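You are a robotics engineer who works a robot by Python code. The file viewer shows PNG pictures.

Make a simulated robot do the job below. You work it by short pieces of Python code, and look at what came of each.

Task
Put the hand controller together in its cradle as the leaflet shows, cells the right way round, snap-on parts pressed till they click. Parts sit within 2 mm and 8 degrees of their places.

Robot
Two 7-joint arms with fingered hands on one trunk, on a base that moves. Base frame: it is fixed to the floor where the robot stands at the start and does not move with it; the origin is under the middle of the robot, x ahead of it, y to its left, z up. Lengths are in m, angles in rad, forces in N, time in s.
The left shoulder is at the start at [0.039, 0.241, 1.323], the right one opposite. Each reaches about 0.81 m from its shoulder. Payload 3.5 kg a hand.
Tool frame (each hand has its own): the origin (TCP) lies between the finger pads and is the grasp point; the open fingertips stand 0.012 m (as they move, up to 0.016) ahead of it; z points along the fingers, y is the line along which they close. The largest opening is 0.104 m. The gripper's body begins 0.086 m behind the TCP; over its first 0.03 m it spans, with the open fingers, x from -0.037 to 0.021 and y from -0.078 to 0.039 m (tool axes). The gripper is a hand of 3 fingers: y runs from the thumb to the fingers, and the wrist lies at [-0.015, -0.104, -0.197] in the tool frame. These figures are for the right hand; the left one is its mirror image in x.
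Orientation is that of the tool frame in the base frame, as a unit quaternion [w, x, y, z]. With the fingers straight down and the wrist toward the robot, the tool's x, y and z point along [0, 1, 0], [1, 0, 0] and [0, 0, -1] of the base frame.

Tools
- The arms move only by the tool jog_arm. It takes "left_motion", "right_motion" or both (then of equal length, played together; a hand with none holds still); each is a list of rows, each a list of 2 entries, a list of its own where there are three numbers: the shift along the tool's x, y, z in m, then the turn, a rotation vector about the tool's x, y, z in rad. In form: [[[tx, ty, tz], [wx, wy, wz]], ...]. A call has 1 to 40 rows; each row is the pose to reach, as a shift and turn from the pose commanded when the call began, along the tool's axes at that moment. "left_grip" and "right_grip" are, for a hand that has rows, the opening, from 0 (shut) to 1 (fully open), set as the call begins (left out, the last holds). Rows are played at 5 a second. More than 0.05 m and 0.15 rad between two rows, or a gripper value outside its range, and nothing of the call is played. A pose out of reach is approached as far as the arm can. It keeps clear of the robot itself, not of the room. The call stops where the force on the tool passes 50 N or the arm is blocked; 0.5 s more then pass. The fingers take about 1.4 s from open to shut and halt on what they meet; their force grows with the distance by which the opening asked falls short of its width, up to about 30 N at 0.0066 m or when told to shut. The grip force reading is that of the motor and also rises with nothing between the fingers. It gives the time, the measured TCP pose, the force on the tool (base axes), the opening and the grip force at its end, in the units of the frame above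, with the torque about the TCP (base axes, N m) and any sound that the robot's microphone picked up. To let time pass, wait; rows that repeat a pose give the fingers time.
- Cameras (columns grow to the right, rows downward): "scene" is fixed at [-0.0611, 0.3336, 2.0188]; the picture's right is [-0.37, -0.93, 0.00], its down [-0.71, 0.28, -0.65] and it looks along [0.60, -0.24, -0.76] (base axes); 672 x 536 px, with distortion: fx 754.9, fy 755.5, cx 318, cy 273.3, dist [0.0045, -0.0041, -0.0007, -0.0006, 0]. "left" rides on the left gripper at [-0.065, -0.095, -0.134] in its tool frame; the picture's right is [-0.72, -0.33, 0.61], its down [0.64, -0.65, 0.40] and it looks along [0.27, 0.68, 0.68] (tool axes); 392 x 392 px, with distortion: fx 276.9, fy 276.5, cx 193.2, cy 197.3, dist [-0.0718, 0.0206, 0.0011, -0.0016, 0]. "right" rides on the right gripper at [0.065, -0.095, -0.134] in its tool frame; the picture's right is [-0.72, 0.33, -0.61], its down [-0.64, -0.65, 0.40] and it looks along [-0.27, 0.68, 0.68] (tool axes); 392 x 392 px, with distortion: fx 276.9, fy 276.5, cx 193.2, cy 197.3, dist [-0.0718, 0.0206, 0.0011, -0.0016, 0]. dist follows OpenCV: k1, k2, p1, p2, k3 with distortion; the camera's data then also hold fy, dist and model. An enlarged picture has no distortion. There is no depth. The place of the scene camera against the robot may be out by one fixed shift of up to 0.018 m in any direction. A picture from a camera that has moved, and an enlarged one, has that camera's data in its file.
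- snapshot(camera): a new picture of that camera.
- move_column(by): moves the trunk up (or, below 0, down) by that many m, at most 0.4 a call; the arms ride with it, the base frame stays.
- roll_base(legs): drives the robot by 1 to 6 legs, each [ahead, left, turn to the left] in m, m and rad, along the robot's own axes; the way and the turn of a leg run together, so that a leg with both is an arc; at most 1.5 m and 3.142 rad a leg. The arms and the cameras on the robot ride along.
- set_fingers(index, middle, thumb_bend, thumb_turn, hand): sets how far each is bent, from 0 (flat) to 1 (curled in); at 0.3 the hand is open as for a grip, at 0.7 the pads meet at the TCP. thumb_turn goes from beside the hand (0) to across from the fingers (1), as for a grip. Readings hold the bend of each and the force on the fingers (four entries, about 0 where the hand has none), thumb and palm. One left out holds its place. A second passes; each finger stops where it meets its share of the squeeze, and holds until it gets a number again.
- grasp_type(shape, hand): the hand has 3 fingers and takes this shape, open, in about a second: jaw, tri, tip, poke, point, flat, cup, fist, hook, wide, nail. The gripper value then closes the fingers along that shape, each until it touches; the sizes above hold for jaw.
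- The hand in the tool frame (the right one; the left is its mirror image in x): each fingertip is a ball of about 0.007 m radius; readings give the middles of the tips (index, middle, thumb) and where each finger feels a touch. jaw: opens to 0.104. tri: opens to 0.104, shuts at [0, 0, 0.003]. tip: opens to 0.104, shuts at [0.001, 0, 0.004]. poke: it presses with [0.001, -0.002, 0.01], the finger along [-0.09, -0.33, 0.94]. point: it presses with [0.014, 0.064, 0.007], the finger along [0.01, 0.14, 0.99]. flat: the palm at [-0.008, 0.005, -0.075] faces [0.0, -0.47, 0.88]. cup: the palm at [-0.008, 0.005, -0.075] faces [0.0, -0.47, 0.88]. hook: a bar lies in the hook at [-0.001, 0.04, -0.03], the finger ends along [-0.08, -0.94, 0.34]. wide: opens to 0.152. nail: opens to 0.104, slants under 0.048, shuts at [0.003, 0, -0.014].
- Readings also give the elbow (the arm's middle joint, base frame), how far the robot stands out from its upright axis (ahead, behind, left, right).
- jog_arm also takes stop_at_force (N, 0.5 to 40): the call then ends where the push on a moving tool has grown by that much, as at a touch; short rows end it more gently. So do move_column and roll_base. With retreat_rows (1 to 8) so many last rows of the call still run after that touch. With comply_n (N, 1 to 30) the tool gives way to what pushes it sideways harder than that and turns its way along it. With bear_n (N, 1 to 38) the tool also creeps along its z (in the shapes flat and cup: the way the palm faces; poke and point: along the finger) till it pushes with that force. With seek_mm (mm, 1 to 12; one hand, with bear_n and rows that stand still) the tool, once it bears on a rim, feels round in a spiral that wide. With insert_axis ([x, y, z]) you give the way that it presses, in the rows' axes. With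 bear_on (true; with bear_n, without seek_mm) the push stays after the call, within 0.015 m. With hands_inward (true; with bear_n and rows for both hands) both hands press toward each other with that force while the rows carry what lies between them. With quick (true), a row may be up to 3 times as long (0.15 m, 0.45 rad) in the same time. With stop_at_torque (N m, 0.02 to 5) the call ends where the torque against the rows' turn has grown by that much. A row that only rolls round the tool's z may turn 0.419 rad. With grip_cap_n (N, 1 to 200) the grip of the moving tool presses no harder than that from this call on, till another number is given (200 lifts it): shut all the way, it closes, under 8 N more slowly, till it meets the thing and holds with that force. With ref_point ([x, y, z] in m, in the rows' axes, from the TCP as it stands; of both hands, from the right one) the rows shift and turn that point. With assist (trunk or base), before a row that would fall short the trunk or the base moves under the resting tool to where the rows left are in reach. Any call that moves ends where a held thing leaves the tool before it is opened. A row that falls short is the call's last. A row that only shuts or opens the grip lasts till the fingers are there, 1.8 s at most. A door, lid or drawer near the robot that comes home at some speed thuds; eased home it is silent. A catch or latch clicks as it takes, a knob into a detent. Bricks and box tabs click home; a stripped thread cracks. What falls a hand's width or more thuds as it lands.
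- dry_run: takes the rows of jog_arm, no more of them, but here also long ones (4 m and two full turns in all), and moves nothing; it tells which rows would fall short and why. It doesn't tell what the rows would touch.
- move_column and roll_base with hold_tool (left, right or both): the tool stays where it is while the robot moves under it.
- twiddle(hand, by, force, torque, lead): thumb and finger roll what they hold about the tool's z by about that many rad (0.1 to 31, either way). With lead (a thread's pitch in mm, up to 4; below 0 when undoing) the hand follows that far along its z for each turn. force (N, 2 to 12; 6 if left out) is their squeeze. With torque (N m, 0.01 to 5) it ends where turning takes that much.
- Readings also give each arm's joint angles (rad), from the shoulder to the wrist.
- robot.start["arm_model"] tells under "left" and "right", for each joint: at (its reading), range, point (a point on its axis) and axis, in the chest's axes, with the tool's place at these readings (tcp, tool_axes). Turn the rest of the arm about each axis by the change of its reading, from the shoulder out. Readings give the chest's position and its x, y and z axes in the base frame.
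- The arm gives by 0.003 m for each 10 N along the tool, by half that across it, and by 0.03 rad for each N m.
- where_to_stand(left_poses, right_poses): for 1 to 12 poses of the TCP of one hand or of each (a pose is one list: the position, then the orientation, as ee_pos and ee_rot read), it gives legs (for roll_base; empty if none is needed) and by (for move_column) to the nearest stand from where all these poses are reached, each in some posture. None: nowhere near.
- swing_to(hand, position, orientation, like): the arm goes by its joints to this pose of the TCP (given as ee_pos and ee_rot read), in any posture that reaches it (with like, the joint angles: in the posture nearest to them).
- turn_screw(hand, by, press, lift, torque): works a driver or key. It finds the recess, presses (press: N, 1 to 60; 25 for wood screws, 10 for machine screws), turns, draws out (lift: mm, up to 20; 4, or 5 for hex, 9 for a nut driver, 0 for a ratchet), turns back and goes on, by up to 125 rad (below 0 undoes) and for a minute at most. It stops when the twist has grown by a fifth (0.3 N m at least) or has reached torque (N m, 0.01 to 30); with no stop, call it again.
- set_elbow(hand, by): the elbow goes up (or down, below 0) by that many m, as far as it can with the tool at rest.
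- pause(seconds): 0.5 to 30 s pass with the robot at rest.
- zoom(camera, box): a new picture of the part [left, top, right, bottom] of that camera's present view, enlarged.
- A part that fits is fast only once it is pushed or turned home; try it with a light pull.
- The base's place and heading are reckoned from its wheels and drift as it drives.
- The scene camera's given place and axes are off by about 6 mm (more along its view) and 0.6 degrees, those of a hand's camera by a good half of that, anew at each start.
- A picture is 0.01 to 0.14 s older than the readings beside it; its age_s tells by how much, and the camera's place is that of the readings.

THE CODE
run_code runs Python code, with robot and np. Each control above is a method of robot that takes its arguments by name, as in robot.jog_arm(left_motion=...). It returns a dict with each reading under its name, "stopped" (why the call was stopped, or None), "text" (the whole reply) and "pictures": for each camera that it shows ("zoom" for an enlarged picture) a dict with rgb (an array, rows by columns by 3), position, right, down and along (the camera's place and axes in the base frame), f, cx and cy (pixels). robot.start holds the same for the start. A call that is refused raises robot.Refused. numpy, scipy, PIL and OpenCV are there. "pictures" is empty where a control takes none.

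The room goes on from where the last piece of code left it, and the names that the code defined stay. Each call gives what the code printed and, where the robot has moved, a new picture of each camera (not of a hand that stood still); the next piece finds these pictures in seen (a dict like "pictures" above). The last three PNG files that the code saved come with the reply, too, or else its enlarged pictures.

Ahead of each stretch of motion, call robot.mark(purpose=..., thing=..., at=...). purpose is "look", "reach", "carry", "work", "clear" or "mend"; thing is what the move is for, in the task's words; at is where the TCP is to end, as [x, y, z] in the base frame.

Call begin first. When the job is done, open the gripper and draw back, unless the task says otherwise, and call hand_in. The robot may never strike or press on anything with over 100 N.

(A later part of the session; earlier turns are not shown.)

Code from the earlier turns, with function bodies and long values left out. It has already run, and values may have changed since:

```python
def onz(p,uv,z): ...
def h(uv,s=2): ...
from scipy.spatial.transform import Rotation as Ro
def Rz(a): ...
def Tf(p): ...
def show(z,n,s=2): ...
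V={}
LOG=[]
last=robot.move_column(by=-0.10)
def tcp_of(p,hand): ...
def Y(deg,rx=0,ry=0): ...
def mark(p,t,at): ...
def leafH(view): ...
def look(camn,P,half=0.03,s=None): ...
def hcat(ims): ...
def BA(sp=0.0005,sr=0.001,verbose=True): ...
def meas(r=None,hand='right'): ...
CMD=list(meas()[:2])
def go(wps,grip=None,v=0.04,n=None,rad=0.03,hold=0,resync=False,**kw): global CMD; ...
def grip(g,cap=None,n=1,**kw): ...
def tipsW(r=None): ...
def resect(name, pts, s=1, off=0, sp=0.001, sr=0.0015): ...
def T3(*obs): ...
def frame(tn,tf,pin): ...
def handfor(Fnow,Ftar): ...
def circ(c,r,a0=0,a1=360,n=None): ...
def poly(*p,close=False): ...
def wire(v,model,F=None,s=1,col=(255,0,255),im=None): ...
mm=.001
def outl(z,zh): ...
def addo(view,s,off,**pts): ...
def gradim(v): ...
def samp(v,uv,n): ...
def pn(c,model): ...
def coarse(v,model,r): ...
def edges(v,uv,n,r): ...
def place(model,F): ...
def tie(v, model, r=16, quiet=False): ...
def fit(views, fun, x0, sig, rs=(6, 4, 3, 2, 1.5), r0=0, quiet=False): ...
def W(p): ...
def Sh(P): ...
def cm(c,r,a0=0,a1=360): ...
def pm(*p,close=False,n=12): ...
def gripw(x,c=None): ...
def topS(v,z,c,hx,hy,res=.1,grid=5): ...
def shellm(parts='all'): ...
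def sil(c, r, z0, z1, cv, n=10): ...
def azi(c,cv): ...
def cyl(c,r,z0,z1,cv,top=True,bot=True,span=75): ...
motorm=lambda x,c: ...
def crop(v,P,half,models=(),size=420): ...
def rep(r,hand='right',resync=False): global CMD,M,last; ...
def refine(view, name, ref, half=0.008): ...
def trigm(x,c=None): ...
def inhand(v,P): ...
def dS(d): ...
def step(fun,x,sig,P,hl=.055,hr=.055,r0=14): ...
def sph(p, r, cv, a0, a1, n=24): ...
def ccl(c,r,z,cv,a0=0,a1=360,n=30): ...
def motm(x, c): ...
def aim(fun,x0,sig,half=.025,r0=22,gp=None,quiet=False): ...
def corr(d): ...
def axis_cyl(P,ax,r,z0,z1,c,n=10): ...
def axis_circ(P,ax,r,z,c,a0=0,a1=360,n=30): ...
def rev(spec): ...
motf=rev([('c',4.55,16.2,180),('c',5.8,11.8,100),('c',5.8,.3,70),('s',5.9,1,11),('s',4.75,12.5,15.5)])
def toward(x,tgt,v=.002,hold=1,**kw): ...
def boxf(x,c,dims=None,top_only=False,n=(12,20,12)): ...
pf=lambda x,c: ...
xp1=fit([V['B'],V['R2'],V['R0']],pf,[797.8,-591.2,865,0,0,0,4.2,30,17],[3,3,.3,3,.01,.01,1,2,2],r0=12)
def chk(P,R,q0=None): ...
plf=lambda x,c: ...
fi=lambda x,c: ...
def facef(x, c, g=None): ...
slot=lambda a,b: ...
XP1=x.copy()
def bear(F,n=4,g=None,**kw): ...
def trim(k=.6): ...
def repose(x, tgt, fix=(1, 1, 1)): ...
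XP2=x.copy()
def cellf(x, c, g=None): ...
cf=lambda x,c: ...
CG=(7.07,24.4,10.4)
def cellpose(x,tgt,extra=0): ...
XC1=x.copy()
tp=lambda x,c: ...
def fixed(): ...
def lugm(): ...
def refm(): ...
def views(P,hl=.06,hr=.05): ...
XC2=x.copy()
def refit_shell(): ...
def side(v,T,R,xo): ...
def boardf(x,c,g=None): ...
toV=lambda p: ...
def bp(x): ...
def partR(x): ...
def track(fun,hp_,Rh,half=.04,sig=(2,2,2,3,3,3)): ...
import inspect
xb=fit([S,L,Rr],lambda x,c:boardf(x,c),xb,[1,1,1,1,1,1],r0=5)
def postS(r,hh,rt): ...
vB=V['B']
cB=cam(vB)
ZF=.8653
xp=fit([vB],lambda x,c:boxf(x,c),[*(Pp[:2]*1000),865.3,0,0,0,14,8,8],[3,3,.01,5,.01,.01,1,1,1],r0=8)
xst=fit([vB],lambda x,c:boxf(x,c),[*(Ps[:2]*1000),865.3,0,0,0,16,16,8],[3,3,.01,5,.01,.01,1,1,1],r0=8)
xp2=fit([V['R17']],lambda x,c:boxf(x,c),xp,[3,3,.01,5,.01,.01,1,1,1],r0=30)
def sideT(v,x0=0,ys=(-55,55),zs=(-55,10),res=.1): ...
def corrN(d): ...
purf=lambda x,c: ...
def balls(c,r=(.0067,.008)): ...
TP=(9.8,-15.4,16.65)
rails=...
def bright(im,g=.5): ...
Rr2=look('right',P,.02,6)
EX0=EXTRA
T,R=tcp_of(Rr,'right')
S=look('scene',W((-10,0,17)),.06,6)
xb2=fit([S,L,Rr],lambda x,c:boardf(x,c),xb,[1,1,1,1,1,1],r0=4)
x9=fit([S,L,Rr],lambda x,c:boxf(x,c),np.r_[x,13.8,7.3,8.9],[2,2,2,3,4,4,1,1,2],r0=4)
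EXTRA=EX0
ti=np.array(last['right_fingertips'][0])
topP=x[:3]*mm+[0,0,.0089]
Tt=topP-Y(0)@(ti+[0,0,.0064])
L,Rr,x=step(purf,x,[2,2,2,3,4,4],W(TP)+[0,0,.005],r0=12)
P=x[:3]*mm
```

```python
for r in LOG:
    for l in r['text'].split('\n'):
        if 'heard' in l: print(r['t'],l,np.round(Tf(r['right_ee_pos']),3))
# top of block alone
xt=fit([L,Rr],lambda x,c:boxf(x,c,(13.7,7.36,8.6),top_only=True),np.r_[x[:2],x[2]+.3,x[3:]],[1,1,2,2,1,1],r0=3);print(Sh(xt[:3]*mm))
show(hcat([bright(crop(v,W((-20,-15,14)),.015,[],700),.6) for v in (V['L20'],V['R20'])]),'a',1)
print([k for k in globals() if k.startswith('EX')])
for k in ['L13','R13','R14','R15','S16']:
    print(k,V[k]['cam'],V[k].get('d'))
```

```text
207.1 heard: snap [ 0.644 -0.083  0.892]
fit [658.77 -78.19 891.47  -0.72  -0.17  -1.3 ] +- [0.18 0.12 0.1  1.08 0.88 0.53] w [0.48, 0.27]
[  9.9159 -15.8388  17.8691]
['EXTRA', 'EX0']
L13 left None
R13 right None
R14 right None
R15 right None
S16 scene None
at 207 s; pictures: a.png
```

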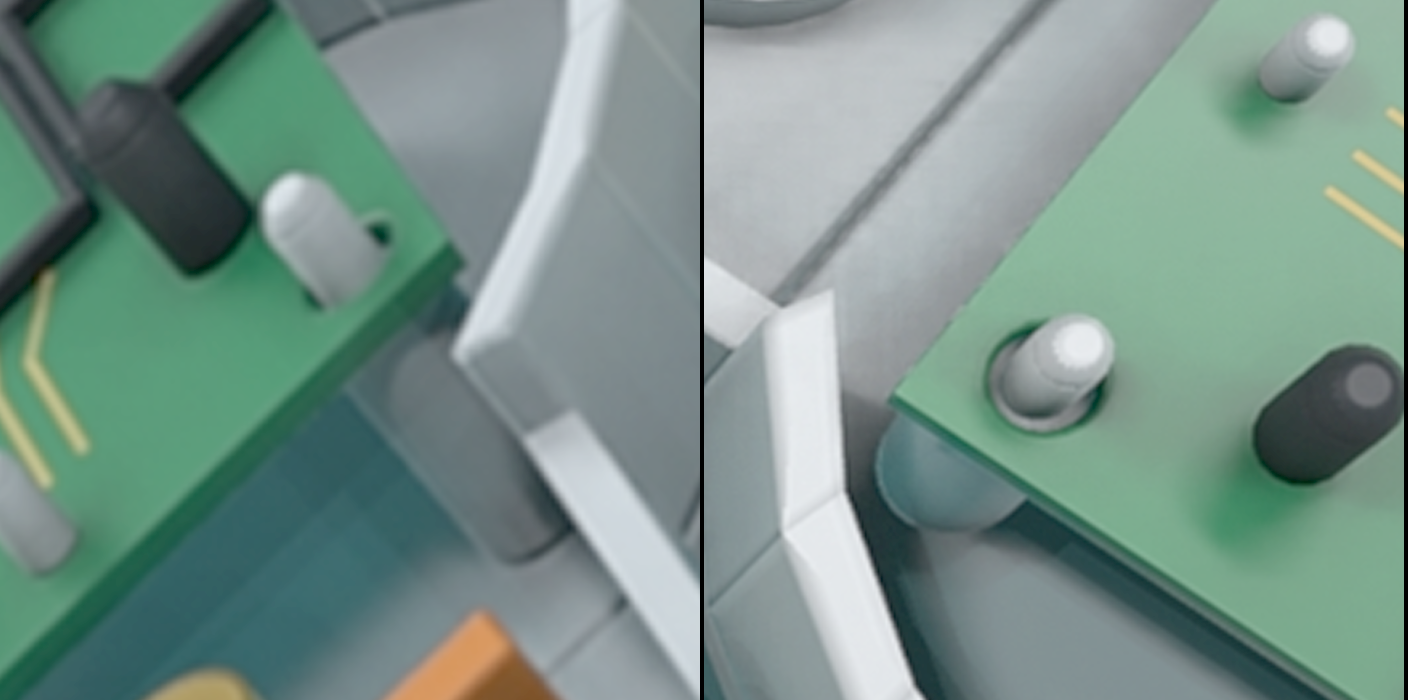

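```python
bear(5,4)
L,Rr,x=step(purf,x,[2,2,2,3,4,4],W(TP)+[0,0,.005],r0=6)
xt=fit([L,Rr],lambda x,c:boxf(x,c,(13.7,7.36,8.6),top_only=True),xt,[1,1,2,2,1,1],r0=3);print(Sh(xt[:3]*mm))
P=x[:3]*mm
show(hcat([bright(crop(v,P,.02,[lambda c:boxf(xt,c,(13.7,7.36,8.6),top_only=True),refm()],700),.7) for v in (L,Rr)]),'a',1)
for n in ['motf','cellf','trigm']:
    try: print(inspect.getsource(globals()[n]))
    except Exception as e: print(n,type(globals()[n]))
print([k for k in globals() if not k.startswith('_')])
```

```text
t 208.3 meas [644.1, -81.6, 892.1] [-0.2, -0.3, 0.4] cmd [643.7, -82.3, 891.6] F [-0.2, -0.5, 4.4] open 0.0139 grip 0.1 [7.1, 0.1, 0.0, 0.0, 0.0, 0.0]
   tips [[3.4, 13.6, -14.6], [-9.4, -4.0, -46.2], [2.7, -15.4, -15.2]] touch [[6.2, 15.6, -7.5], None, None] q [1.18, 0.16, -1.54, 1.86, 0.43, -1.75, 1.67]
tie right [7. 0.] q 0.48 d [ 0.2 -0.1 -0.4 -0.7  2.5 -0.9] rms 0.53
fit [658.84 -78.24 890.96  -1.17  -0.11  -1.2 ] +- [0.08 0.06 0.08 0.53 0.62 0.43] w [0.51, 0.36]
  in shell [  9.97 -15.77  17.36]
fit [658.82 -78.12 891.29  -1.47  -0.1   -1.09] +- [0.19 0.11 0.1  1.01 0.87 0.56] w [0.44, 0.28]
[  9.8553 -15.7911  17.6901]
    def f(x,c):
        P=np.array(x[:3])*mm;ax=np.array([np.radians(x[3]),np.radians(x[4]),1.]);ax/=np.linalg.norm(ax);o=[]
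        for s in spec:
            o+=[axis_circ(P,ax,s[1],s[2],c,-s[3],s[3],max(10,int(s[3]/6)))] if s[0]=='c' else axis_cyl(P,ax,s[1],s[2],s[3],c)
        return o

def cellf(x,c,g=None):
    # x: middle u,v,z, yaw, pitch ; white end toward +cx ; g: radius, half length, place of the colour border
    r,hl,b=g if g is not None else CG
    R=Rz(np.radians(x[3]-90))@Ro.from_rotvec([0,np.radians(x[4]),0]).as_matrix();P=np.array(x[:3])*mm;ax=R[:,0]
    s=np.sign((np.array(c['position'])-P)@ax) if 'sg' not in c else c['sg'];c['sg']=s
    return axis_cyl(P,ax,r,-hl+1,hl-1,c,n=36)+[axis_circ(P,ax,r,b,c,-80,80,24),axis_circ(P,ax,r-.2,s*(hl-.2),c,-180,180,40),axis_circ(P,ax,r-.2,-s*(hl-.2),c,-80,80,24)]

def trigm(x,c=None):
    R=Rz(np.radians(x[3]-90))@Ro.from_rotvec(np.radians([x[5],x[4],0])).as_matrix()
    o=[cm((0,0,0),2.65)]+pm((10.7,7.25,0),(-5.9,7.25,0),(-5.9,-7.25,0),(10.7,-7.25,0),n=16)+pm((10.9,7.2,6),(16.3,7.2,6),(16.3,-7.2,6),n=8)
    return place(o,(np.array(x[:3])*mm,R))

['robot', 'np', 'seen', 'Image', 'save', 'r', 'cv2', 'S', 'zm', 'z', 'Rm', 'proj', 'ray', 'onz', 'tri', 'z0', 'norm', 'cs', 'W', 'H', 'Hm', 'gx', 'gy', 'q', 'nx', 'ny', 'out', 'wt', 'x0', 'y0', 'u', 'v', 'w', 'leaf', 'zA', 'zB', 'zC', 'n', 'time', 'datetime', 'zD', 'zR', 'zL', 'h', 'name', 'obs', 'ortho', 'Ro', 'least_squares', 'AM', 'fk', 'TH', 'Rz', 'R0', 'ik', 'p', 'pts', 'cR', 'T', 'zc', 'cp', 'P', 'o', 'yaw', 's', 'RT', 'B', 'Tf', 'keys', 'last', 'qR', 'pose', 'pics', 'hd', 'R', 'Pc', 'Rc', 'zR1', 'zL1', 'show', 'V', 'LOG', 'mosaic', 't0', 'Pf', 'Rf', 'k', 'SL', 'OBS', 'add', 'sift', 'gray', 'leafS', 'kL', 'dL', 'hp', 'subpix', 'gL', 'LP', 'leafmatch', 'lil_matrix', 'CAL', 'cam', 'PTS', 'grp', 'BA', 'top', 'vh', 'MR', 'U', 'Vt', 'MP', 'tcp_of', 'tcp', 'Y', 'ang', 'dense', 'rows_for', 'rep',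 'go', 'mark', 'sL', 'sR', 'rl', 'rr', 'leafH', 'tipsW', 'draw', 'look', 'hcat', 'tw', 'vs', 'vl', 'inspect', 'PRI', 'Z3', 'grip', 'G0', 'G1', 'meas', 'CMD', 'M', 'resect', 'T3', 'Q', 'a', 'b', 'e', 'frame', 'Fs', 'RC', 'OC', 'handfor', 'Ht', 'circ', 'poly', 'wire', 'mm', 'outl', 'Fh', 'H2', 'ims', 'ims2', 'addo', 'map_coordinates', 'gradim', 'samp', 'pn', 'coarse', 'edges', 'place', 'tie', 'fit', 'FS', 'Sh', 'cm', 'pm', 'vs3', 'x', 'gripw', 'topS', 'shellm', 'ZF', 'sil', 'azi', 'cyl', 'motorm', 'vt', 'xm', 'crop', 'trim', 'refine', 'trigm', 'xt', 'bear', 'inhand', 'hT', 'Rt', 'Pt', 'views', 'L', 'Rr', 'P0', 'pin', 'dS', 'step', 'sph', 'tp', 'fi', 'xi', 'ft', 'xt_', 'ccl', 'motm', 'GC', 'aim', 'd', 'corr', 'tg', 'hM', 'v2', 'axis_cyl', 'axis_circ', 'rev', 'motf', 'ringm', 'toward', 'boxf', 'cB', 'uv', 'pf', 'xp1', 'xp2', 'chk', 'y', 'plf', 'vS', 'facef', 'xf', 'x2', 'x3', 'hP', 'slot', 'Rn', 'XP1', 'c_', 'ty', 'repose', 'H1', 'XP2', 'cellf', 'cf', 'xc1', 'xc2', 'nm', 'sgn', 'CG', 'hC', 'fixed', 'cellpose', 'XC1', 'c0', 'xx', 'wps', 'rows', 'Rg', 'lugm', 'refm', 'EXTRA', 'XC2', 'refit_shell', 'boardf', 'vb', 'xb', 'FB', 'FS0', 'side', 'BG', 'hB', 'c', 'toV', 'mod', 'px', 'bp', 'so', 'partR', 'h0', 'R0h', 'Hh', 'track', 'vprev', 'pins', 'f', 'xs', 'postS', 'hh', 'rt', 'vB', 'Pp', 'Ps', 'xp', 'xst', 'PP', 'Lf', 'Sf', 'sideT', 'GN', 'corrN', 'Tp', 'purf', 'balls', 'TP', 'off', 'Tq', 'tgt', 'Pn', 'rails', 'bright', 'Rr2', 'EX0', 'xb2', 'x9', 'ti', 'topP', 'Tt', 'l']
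at 208 s; pictures: scene, a.png
```

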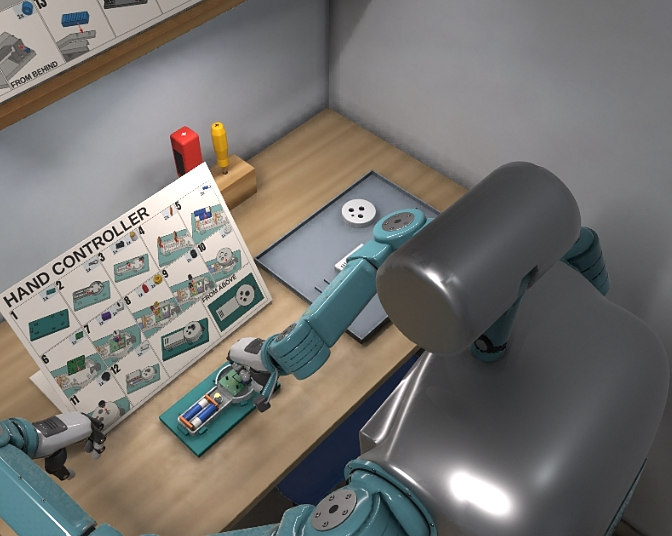

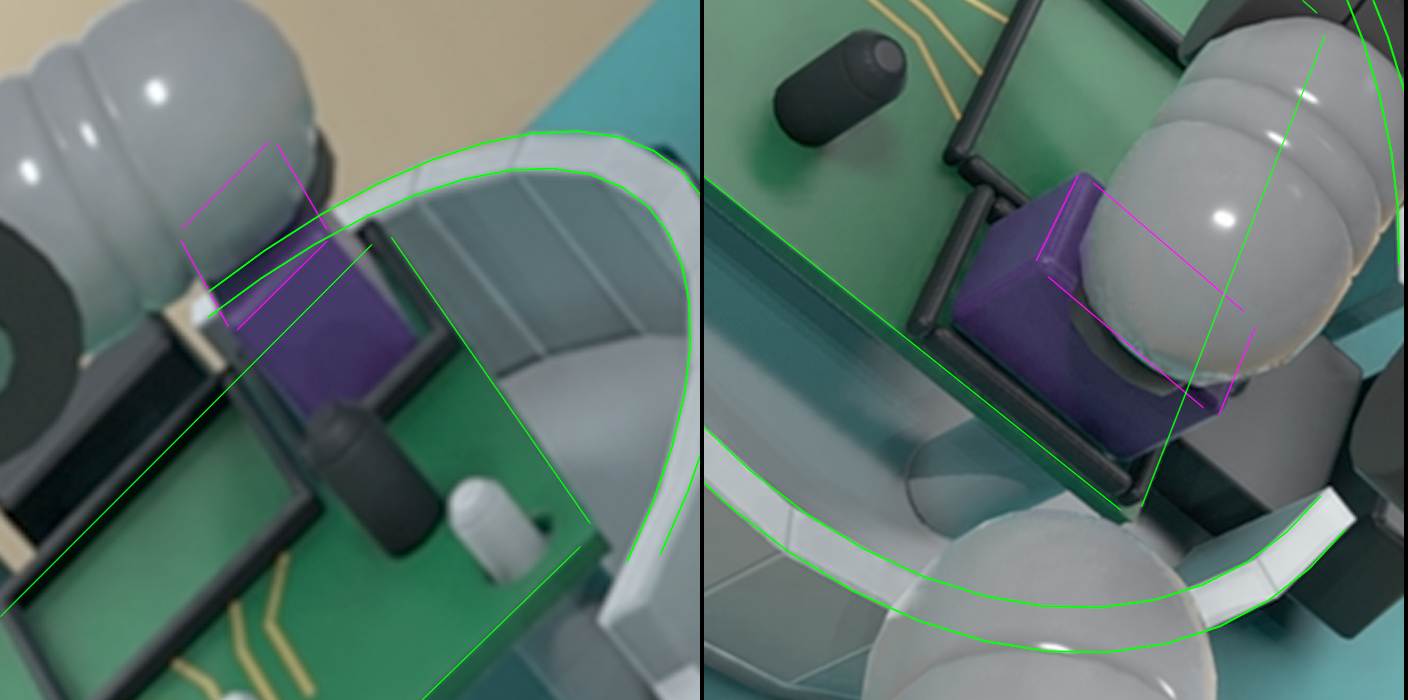

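```python
print([c.cell_contents for c in motf.__closure__])
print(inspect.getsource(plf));print(xp1,XP1,XP2,CG,XC1,XC2)
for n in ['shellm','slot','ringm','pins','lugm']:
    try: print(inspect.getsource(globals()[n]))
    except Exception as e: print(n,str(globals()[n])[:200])
show(V['R10'],'a',1);show(V['L10'],'b',1);show(V['S10'],'c',1)
```

```text
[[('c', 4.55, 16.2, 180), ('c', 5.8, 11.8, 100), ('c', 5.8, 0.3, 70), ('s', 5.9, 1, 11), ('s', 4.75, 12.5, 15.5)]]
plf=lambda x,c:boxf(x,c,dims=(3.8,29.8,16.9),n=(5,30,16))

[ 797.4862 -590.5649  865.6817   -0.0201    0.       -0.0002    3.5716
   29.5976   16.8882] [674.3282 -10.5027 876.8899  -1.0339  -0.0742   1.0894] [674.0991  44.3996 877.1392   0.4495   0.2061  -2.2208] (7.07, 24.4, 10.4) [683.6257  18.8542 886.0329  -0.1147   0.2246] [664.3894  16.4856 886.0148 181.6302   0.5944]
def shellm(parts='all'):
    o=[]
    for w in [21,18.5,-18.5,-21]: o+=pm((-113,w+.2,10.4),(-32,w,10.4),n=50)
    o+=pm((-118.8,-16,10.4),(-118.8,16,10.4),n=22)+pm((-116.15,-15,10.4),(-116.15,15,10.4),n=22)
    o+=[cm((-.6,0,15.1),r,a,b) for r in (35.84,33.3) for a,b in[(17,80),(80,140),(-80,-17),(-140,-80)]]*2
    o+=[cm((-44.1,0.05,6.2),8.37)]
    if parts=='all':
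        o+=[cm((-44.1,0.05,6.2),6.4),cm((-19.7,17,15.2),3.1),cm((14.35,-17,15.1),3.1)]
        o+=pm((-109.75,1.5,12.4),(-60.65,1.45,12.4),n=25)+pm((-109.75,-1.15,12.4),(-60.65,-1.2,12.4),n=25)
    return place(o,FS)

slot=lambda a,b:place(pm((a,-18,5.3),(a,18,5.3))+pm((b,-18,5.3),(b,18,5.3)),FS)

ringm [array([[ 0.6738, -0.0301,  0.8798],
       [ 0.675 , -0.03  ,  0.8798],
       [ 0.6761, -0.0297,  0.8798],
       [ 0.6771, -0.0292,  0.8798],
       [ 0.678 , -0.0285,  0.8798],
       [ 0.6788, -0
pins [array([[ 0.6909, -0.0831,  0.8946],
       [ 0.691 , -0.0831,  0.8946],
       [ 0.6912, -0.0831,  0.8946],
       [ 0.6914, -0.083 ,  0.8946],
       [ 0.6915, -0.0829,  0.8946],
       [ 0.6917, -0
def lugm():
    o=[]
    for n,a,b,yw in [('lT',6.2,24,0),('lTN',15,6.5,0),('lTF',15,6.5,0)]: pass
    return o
at 208 s; pictures: a.png, b.png, c.png
```

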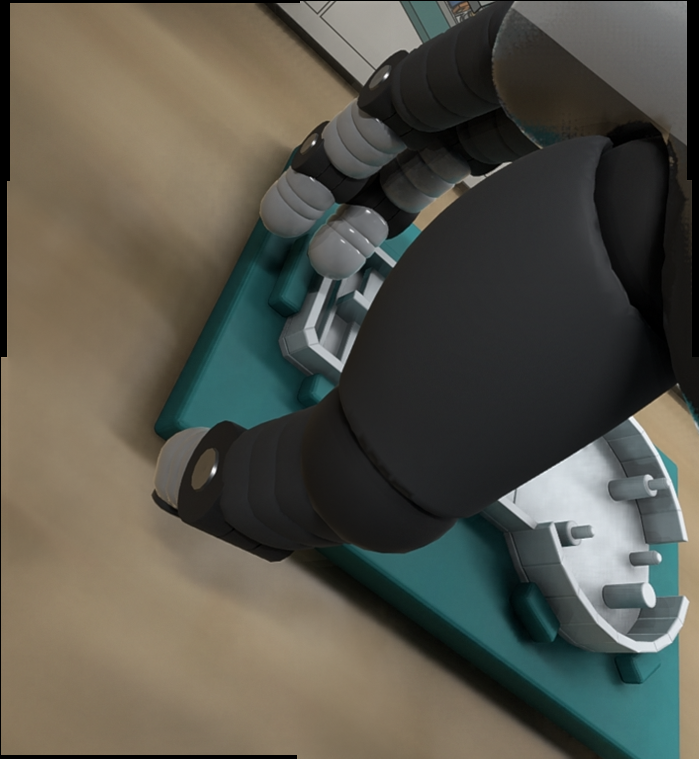

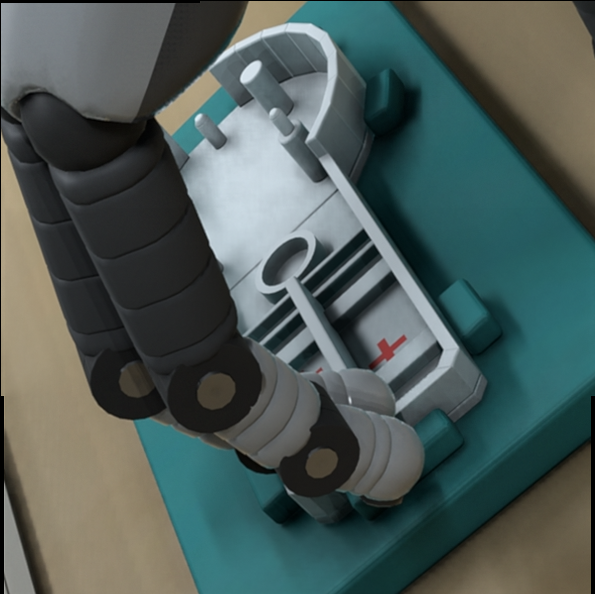

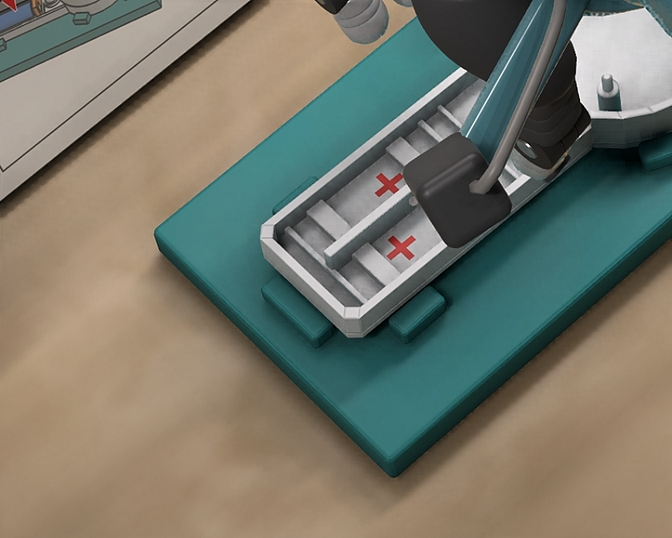

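```python
show(hcat([bright(topS(v,3.2,(-38,0),20,22,res=.08),.8) for v in (V['S20'],V['R20'])]),'a',1)
show(hcat([bright(topS(v,1.2,(-38,0),20,22,res=.08),.8) for v in (V['S20'],V['R20'])]),'b',1)
```

```text
at 208 s; pictures: a.png, b.png
```

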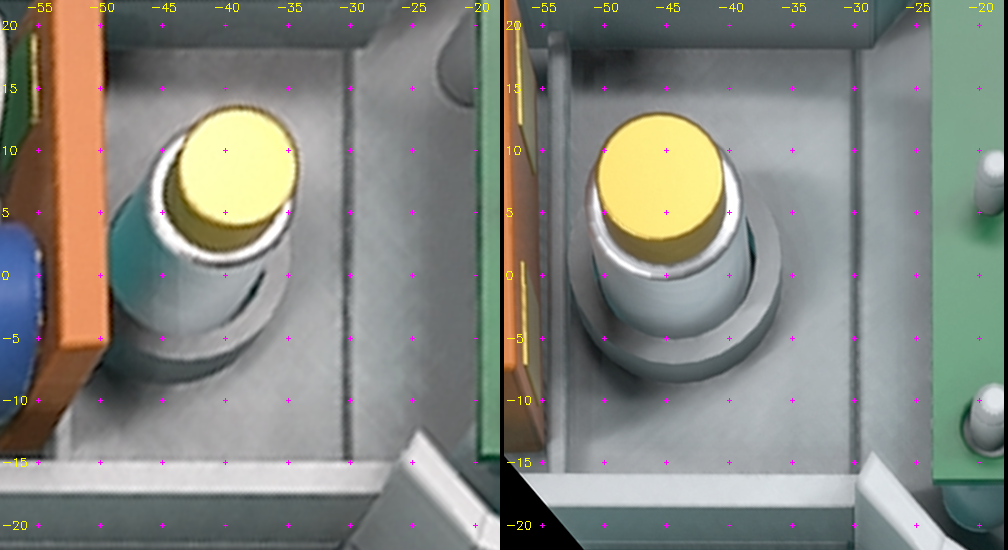

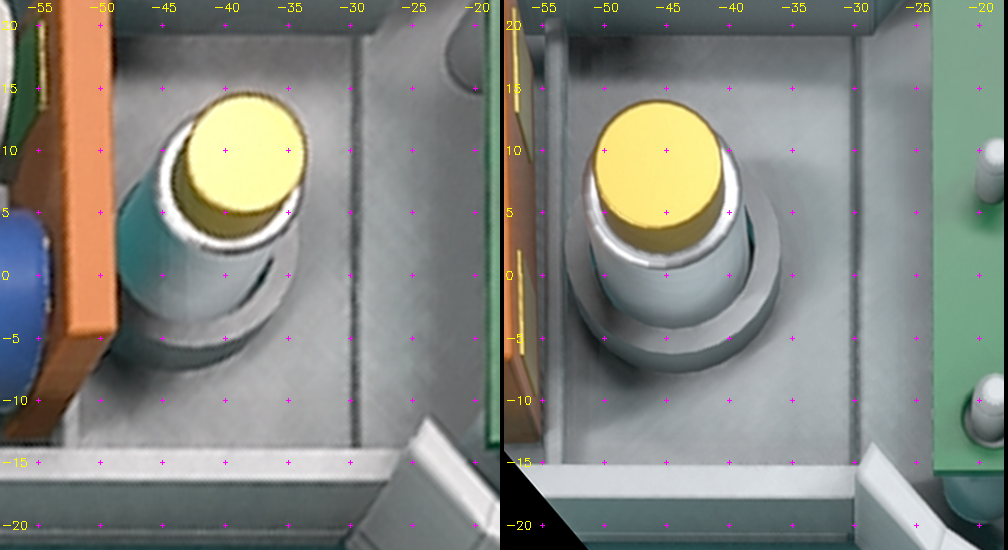

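```python
def stickf(x,c,g=None):
    a,hh,r,hs=g if g is not None else SG
    R=Rz(np.radians(x[3]-90))@Ro.from_rotvec(np.radians([x[4],x[5],0])).as_matrix();P=np.array(x[:3])*mm;ax=R[:,2]
    return boxf(x,c,(a,a,hh),n=(16,16,8))+axis_cyl(P,ax,r,hh+.5,hs-2,c)+[axis_circ(P,ax,r,hh,c,-80,80,12),axis_circ(P,ax,r*.55,hs,c,120,240,8)]
xx=fit([vB],lambda x,c:stickf(x[:6],c,x[6:]),[711.4,-612.6,865.3,0,0,0,15.7,8.6,2,22.5],[2,2,.01,2,.01,.01,.5,.5,.3,2],r0=4)
SG=xx[6:];xst=xx[:6]
def ledf(x,c,g=None):
    r,h1,r2,h2=g if g is not None else LG
    return rev([('c',r,0.2,75),('s',r,.5,h1-.5),('c',r-.1,h1,110),('s',r2,h1+.5,h2-1.2),('c',r2*.7,h2,180)])(x,c)
Pl=onz(cB,h((1060,1030),2),ZF);print(Pl)
xl=fit([vB],lambda x,c:ledf(x[:5],c,x[5:]),[612.5,-528,865.3,0,0,3.7,10,2.3,15],[2,2,.01,.01,.01,.5,2,.5,2],r0=8)
xl2=fit([V['R17']],lambda x,c:ledf(x[:5],c,x[5:]),xl,[3,3,.01,.01,.01,.5,2,.5,2],r0=30)
def butf(x,c,g=None):
    r,h1,r2,h2=g if g is not None else BUG
    return rev([('c',r,0.2,75),('s',r,.5,h1-.3),('c',r2,h2,180)])(x,c)
xu=fit([vB],lambda x,c:butf(x[:5],c,x[5:]),[654,-612,865.3,0,0,5,11,3.8,13],[2,2,.01,.01,.01,.5,.01,.5,2],r0=8)
xu1=fit([V['C']],lambda x,c:butf(x[:5],c,x[5:]),np.r_[614,-408,865.3,0,0,xu[5:]],[2,2,.01,.01,.01,.5,.01,.5,2],r0=8)
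show(hcat([bright(crop(vB,xst[:3]*mm+[0,0,.01],.016,[lambda c:stickf(xst,c)]),.6),bright(crop(vB,xl[:3]*mm+[0,0,.007],.011,[lambda c:ledf(xl[:5],c,xl[5:])]),.6),bright(crop(V['R17'],xl2[:3]*mm+[0,0,.007],.011,[lambda c:ledf(xl2[:5],c,xl2[5:])]),.6)]),'a',1.2)
show(hcat([bright(crop(vB,xu[:3]*mm+[0,0,.007],.011,[lambda c:butf(xu[:5],c,xu[5:])]),.5),bright(crop(V['C'],xu1[:3]*mm+[0,0,.007],.011,[lambda c:butf(xu1[:5],c,xu1[5:])]),.5),bright(crop(V['C'],xu1[:3]*mm+[0,0,.007],.011,[]),.5)]),'b',1.2)
```

```text
fit [ 711.37 -612.61  865.3     0.98    0.     -0.     15.6     8.78    1.92
   21.39] +- [0.16 0.21 0.01 0.78 0.01 0.01 0.14 0.26 0.12 0.41] w [0.61]
[ 0.6125 -0.5308  0.8653]
fit [ 612.72 -528.48  865.3    -0.      0.      3.7    10.1     2.23   15.31] +- [0.16 0.24 0.01 0.01 0.01 0.1  0.39 0.11 0.37] w [0.74]
fit [ 612.37 -531.72  865.3     0.     -0.      3.73    9.9     2.55   15.08] +- [0.16 0.05 0.01 0.01 0.01 0.06 0.24 0.07 0.23] w [0.66]
fit [ 653.92 -611.9   865.3     0.      0.      5.18   11.      3.84   12.94] +- [0.23 0.34 0.01 0.01 0.01 0.12 0.01 0.18 0.48] w [0.61]
fit [ 613.81 -407.91  865.3     0.      0.      5.23   11.      3.82   13.03] +- [0.17 0.22 0.01 0.01 0.01 0.11 0.01 0.12 0.38] w [0.82]
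at 208 s; pictures: a.png, b.png
```

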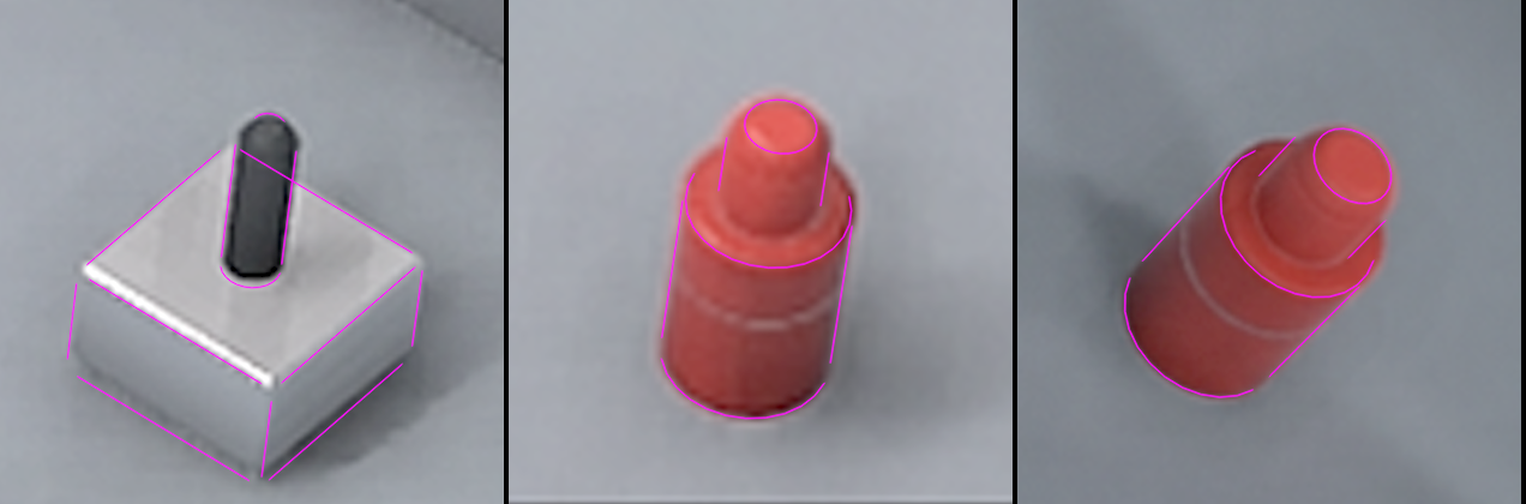

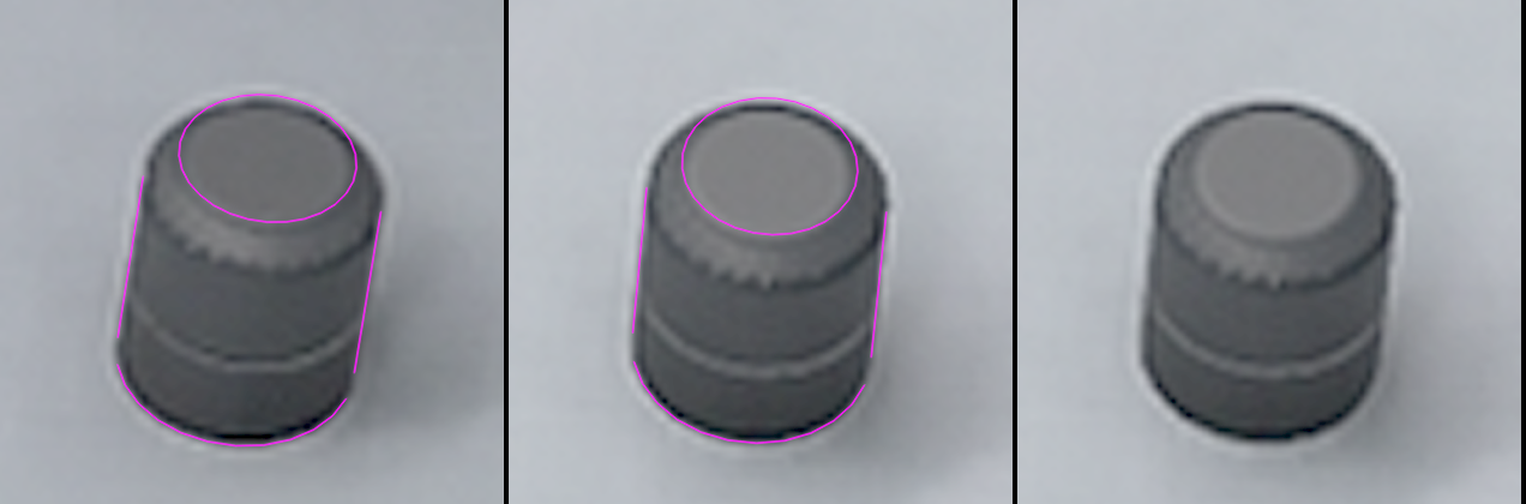

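```python
LG=(3.72,10,2.4,15.2);BUG=(5.2,11,3.7,12.9)
Rn_=look('right',M[0]+[-.02,0,.02],.05,4);T,R=tcp_of(Rn_,'right');Rn_['d']=np.r_[M[0]-T,0,0,0]
Ln=look('left',M[0]+[-.01,0,.02],.06);Ln['d']=L['d']
show(sideT(Ln,3,ys=(-65,55),zs=(-55,10)),'a',1.1)
```

```text
at 208 s; pictures: a.png
```

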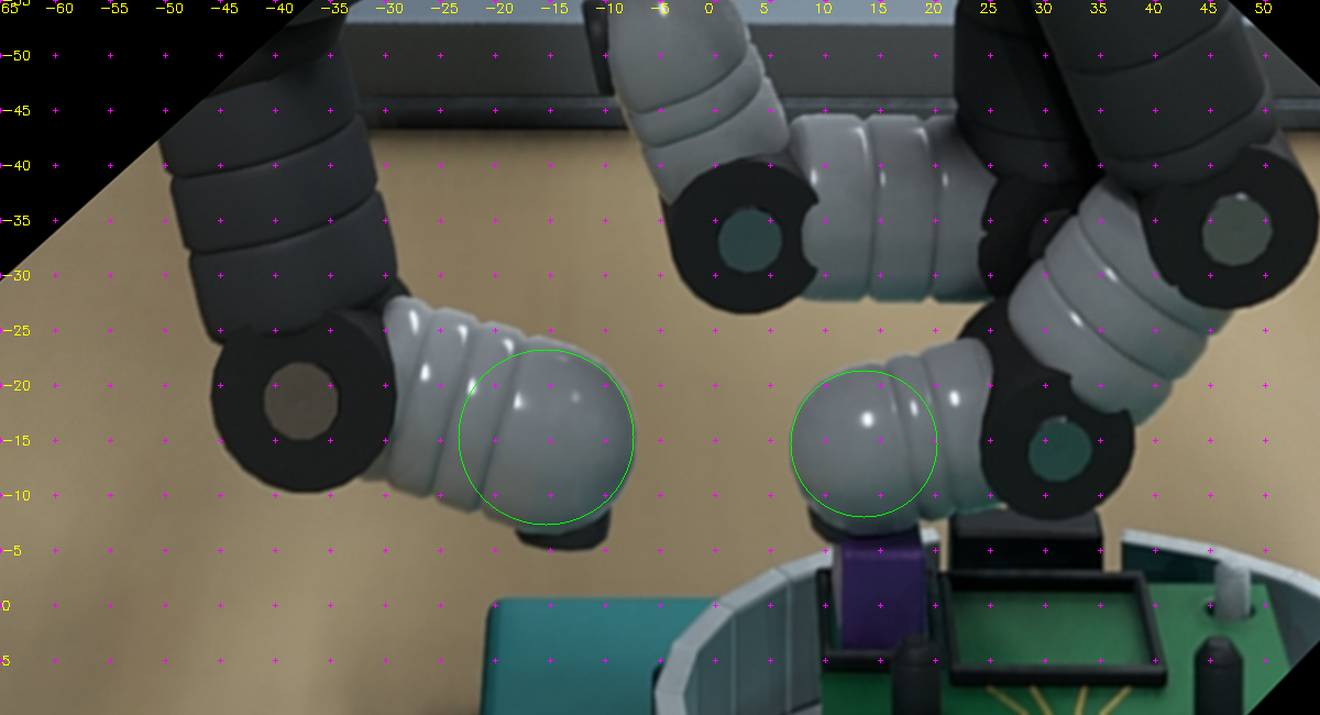

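```python
def ballfit(v,tips,rs=(.0069,.0083),arcs=((-70,70),(-70,70))):
    T,R=tcp_of(v,'right');v0=dict(v);v0['d']=np.zeros(6)
    def f(x,c):
        o=[]
        for k,(t,sg) in enumerate(zip(tips,(-1,1))):
            p=T+R@(t+np.array([x[0],x[1],0])*mm);w=p-c['position'];w/=np.linalg.norm(w)
            a=R[:,1]*sg;a=a-w*(a@w);a/=np.linalg.norm(a);b=np.cross(w,a);th=np.radians(np.linspace(*arcs[k],40))
            o.append(p+x[2+k]*mm*(np.cos(th)[:,None]*a+np.sin(th)[:,None]*b))
        return o
    x=fit([v0],f,[0,0,6.9,8.3],[2,2,.4,.4],r0=12)
    return x,crop(v0,T+R@np.array([0,0,-.014]),.028,[lambda c:f(x,c),lambda c:f([0,0,6.7,8],c)],600)
ims=[]
for vv,tp in [(V['R21'],[[2.7,15.9,-14],[2.1,-16.5,-14.8]]),(Rn_,np.array(last['right_fingertips'])[[0,2]]*1000)]:
    xx,im=ballfit(vv,np.array(tp)*mm,arcs=((-90,90),(-90,90)));ims.append(im)
show(hcat(ims),'a',1)
```

```text
fit [0.62 1.63 6.74 8.01] +- [0.04 0.1  0.06 0.07] w [0.51]
fit [0.3  1.63 7.22 7.98] +- [0.06 0.14 0.09 0.08] w [0.52]
at 208 s; pictures: a.png
```

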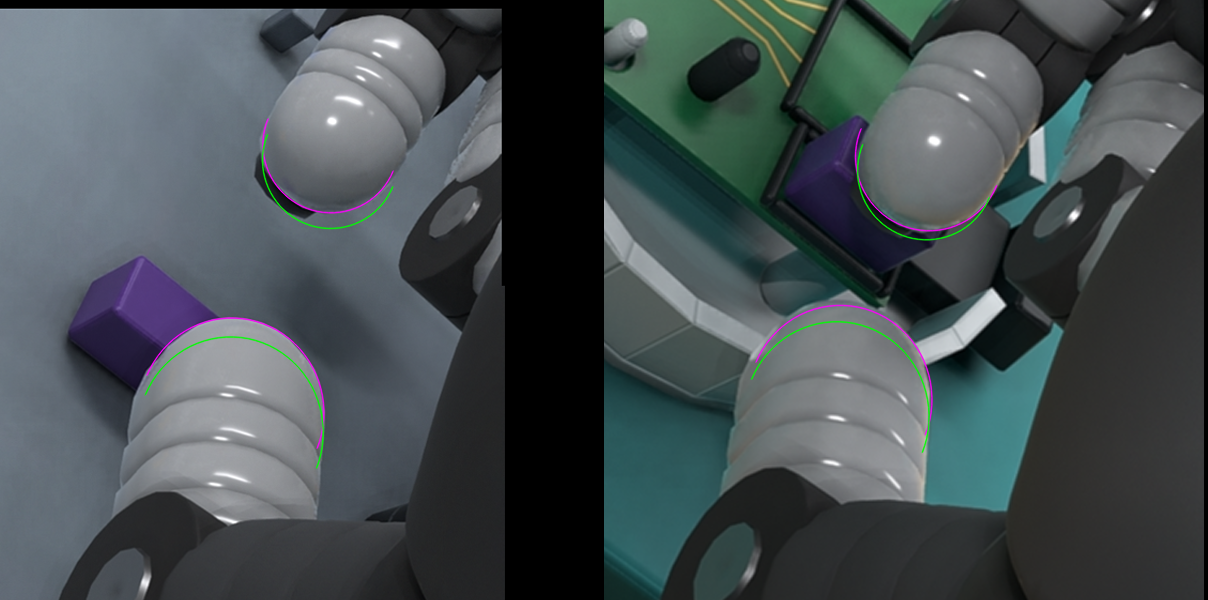

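```python
EXTRA=[np.array(l) for l in boardf(xb2,None)][:4];xb=xb2
GN=np.array([.0031,.0006])
RN=Y(0,-4.5)
def tcp_for(Pg,R,zt=-.0147):
    # TCP that puts the pinch point (camera frame) at Pg
    return np.array(Pg)-R@np.r_[GN,zt]
PS=np.array([.7131,-.6145,.8653])
mark('reach','stick module',tcp_for(PS+[0,0,.0168],RN))
Th=tcp_for(PS+[0,0,.033],RN)
CMD[0]=M[0].copy()
go([(CMD[0]+[0,0,.02],Y(0)),(np.array([.655,-.13,.93]),Y(0)),(np.array([.705,-.57,.925]),RN),(Th+[0,0,.015],RN),(Th,RN)],grip=.15,v=.045,rad=.02,hold=1)
v,x,d=aim(stickf,[*(PS*1000),0,0,0],[3,3,.01,3,.01,.01],half=.035);print(d*1000)
V['R22']=v
print('to go',(tcp_for(x[:3]*mm+[0,0,.0168],M[1])-M[0])*1000)
show(bright(crop(v,x[:3]*mm+[0,0,.012],.03,[lambda c:stickf(x,c)],800),.7),'a',1)
```

```text
t 211.9 meas [714.3, -617.6, 879.7] [-0.0, -4.5, 0.2] cmd [713.7, -617.6, 883.6] F [0.5, 0.6, 0.5] open 0.0161 grip 0.0 [0.1, 0.0, 0.1, 0.0, 0.0, 0.0]
   tips [[3.2, 15.1, -12.5], [-9.4, -4.0, -46.2], [1.9, -16.5, -15.2]] touch [] q [1.0, 1.56, -1.41, 1.74, 0.95, -0.41, 0.71]
fit [ 713.01 -614.66  865.3     1.13    0.      0.  ] +- [0.04 0.03 0.01 0.37 0.01 0.01] w [0.36]
[ -1.2491   2.9911 -14.3784]
to go [ -0.701   -0.055  -12.2917]
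at 212 s; pictures: scene, right, a.png
```

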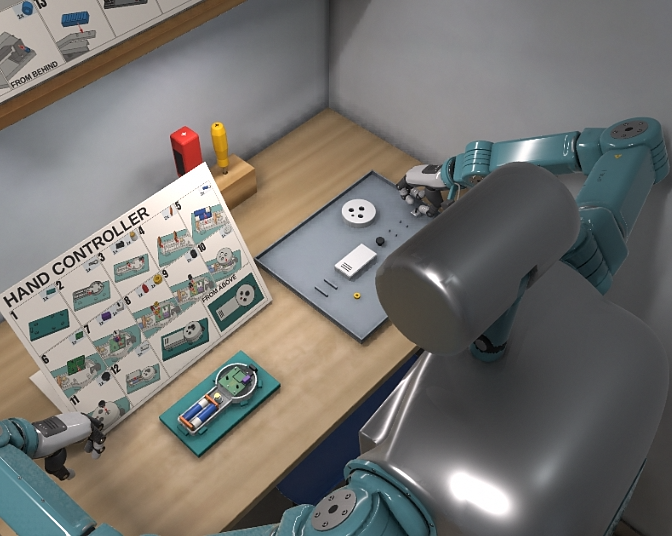

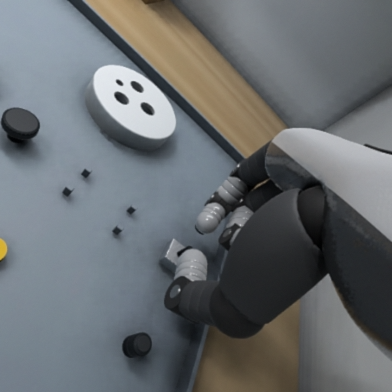

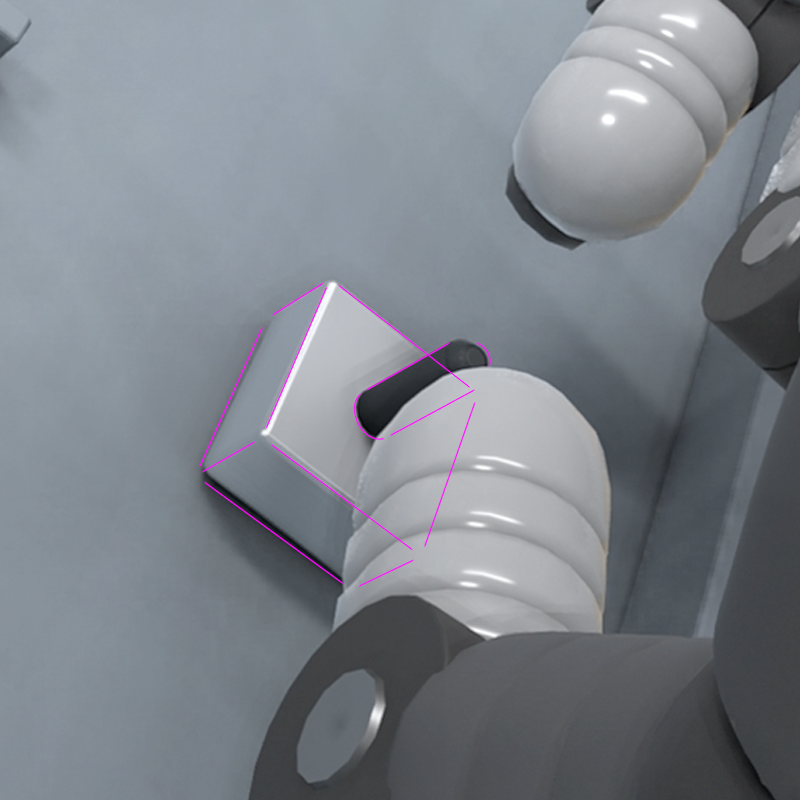

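```python
trim(.9)
dd=np.array([-.0005,-.0002,0])
go([(np.r_[(CMD[0]+dd)[:2],.8684],RN)],v=.006,hold=0)
v,x,d=aim(stickf,[713.2,-614.8,865.0,1,0,0],[3,3,.01,3,.01,.01],half=.035,r0=14);print(d*1000)
print('to go',(tcp_for(x[:3]*mm+[0,0,.0178],M[1])-M[0])*1000)
show(bright(crop(v,x[:3]*mm+[0,0,.012],.025,[lambda c:stickf(x,c)],800),.7),'a',1)
```

```text
t 212.9 meas [713.7, -618.6, 867.5] [-0.1, -4.5, 0.2] cmd [713.7, -617.8, 868.4] F [0.0, -0.2, 0.1] open 0.0161 grip 0.0 [0.1, 0.0, 0.0, 0.1, 0.0, 0.0]
   tips [[3.2, 15.1, -12.5], [-9.4, -4.0, -46.2], [1.9, -16.5, -15.2]] touch [] q [0.98, 1.54, -1.42, 1.72, 0.91, -0.38, 0.75]
fit [ 713.26 -615.11  865.      1.63    0.     -0.  ] +- [0.04 0.03 0.01 0.36 0.01 0.01] w [0.37]
[-0.4198  3.4969 -2.5024]
to go [0.1253 0.4575 0.5828]
at 213 s; pictures: scene, right, a.png
```

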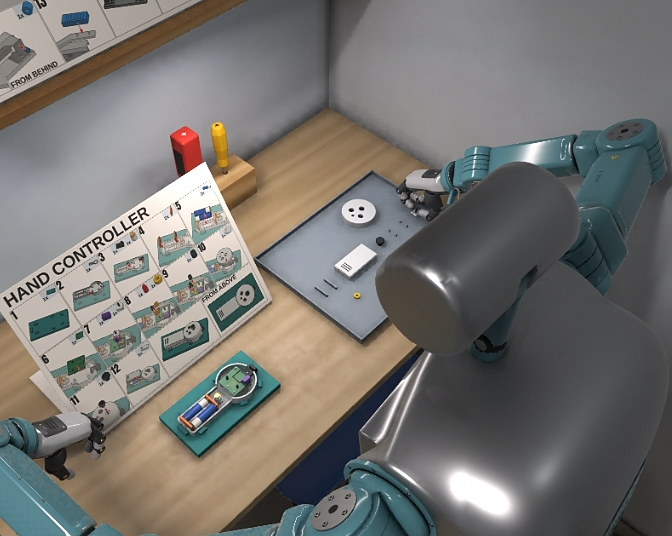

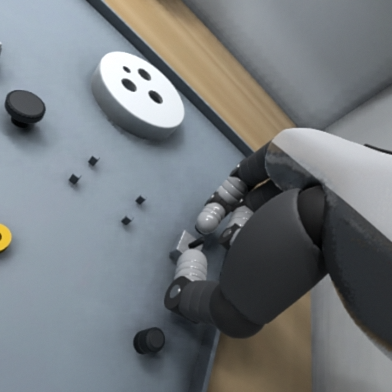

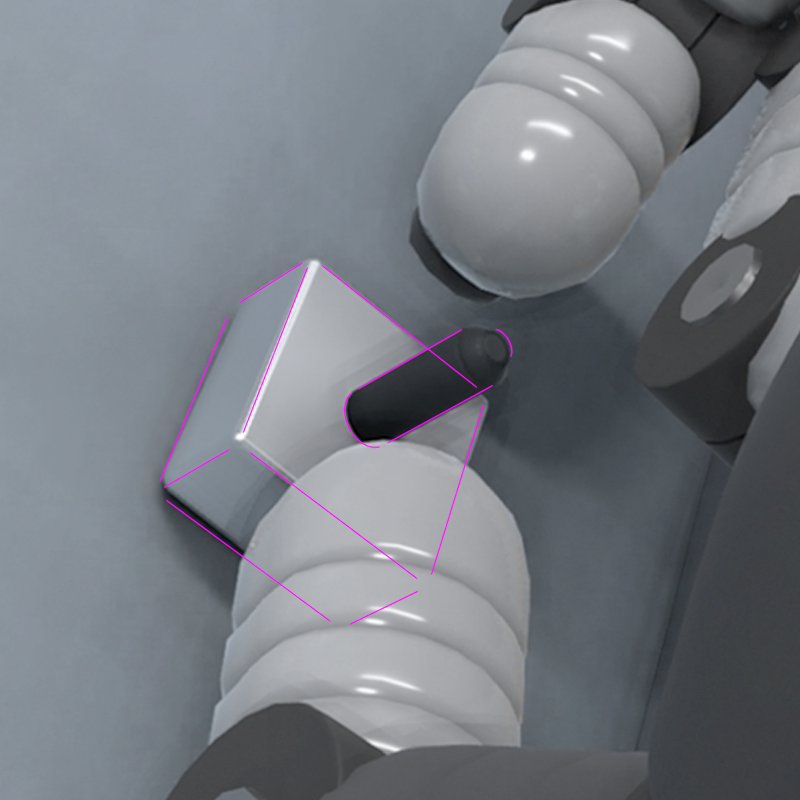

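```python
go([(CMD[0]+[0,.0003,0],RN)],grip=0,n=2,hold=3,grip_cap_n=5)
v,x,d=aim(stickf,x,[2,2,.5,4,4,4],half=.035,r0=14);print(d*1000)
show(bright(crop(v,x[:3]*mm+[0,0,.012],.025,[lambda c:stickf(x,c)],800),.7),'a',1)
```

```text
t 214.8 meas [713.7, -617.0, 867.5] [-0.1, -4.4, 0.2] cmd [713.7, -617.5, 868.4] F [0.1, -0.1, -0.0] open 0.0001 grip 5.1 [3.6, 0.0, 0.0, 0.0, 3.9, 0.0]
   tips [[4.0, 5.0, -13.7], [-8.2, -4.4, -55.0], [3.1, -9.9, -15.7]] touch [[1.8, -0.1, -10.7], None, [2.3, -4.8, -13.3]] q [0.98, 1.54, -1.42, 1.72, 0.9, -0.39, 0.76]
fit [ 712.69 -615.62  865.12    2.88    2.42   -1.57] +- [0.32 0.17 0.41 0.32 0.49 0.36] w [0.28]
[-1.0186  1.3753 -2.4305]
at 215 s; pictures: scene, right, a.png
```

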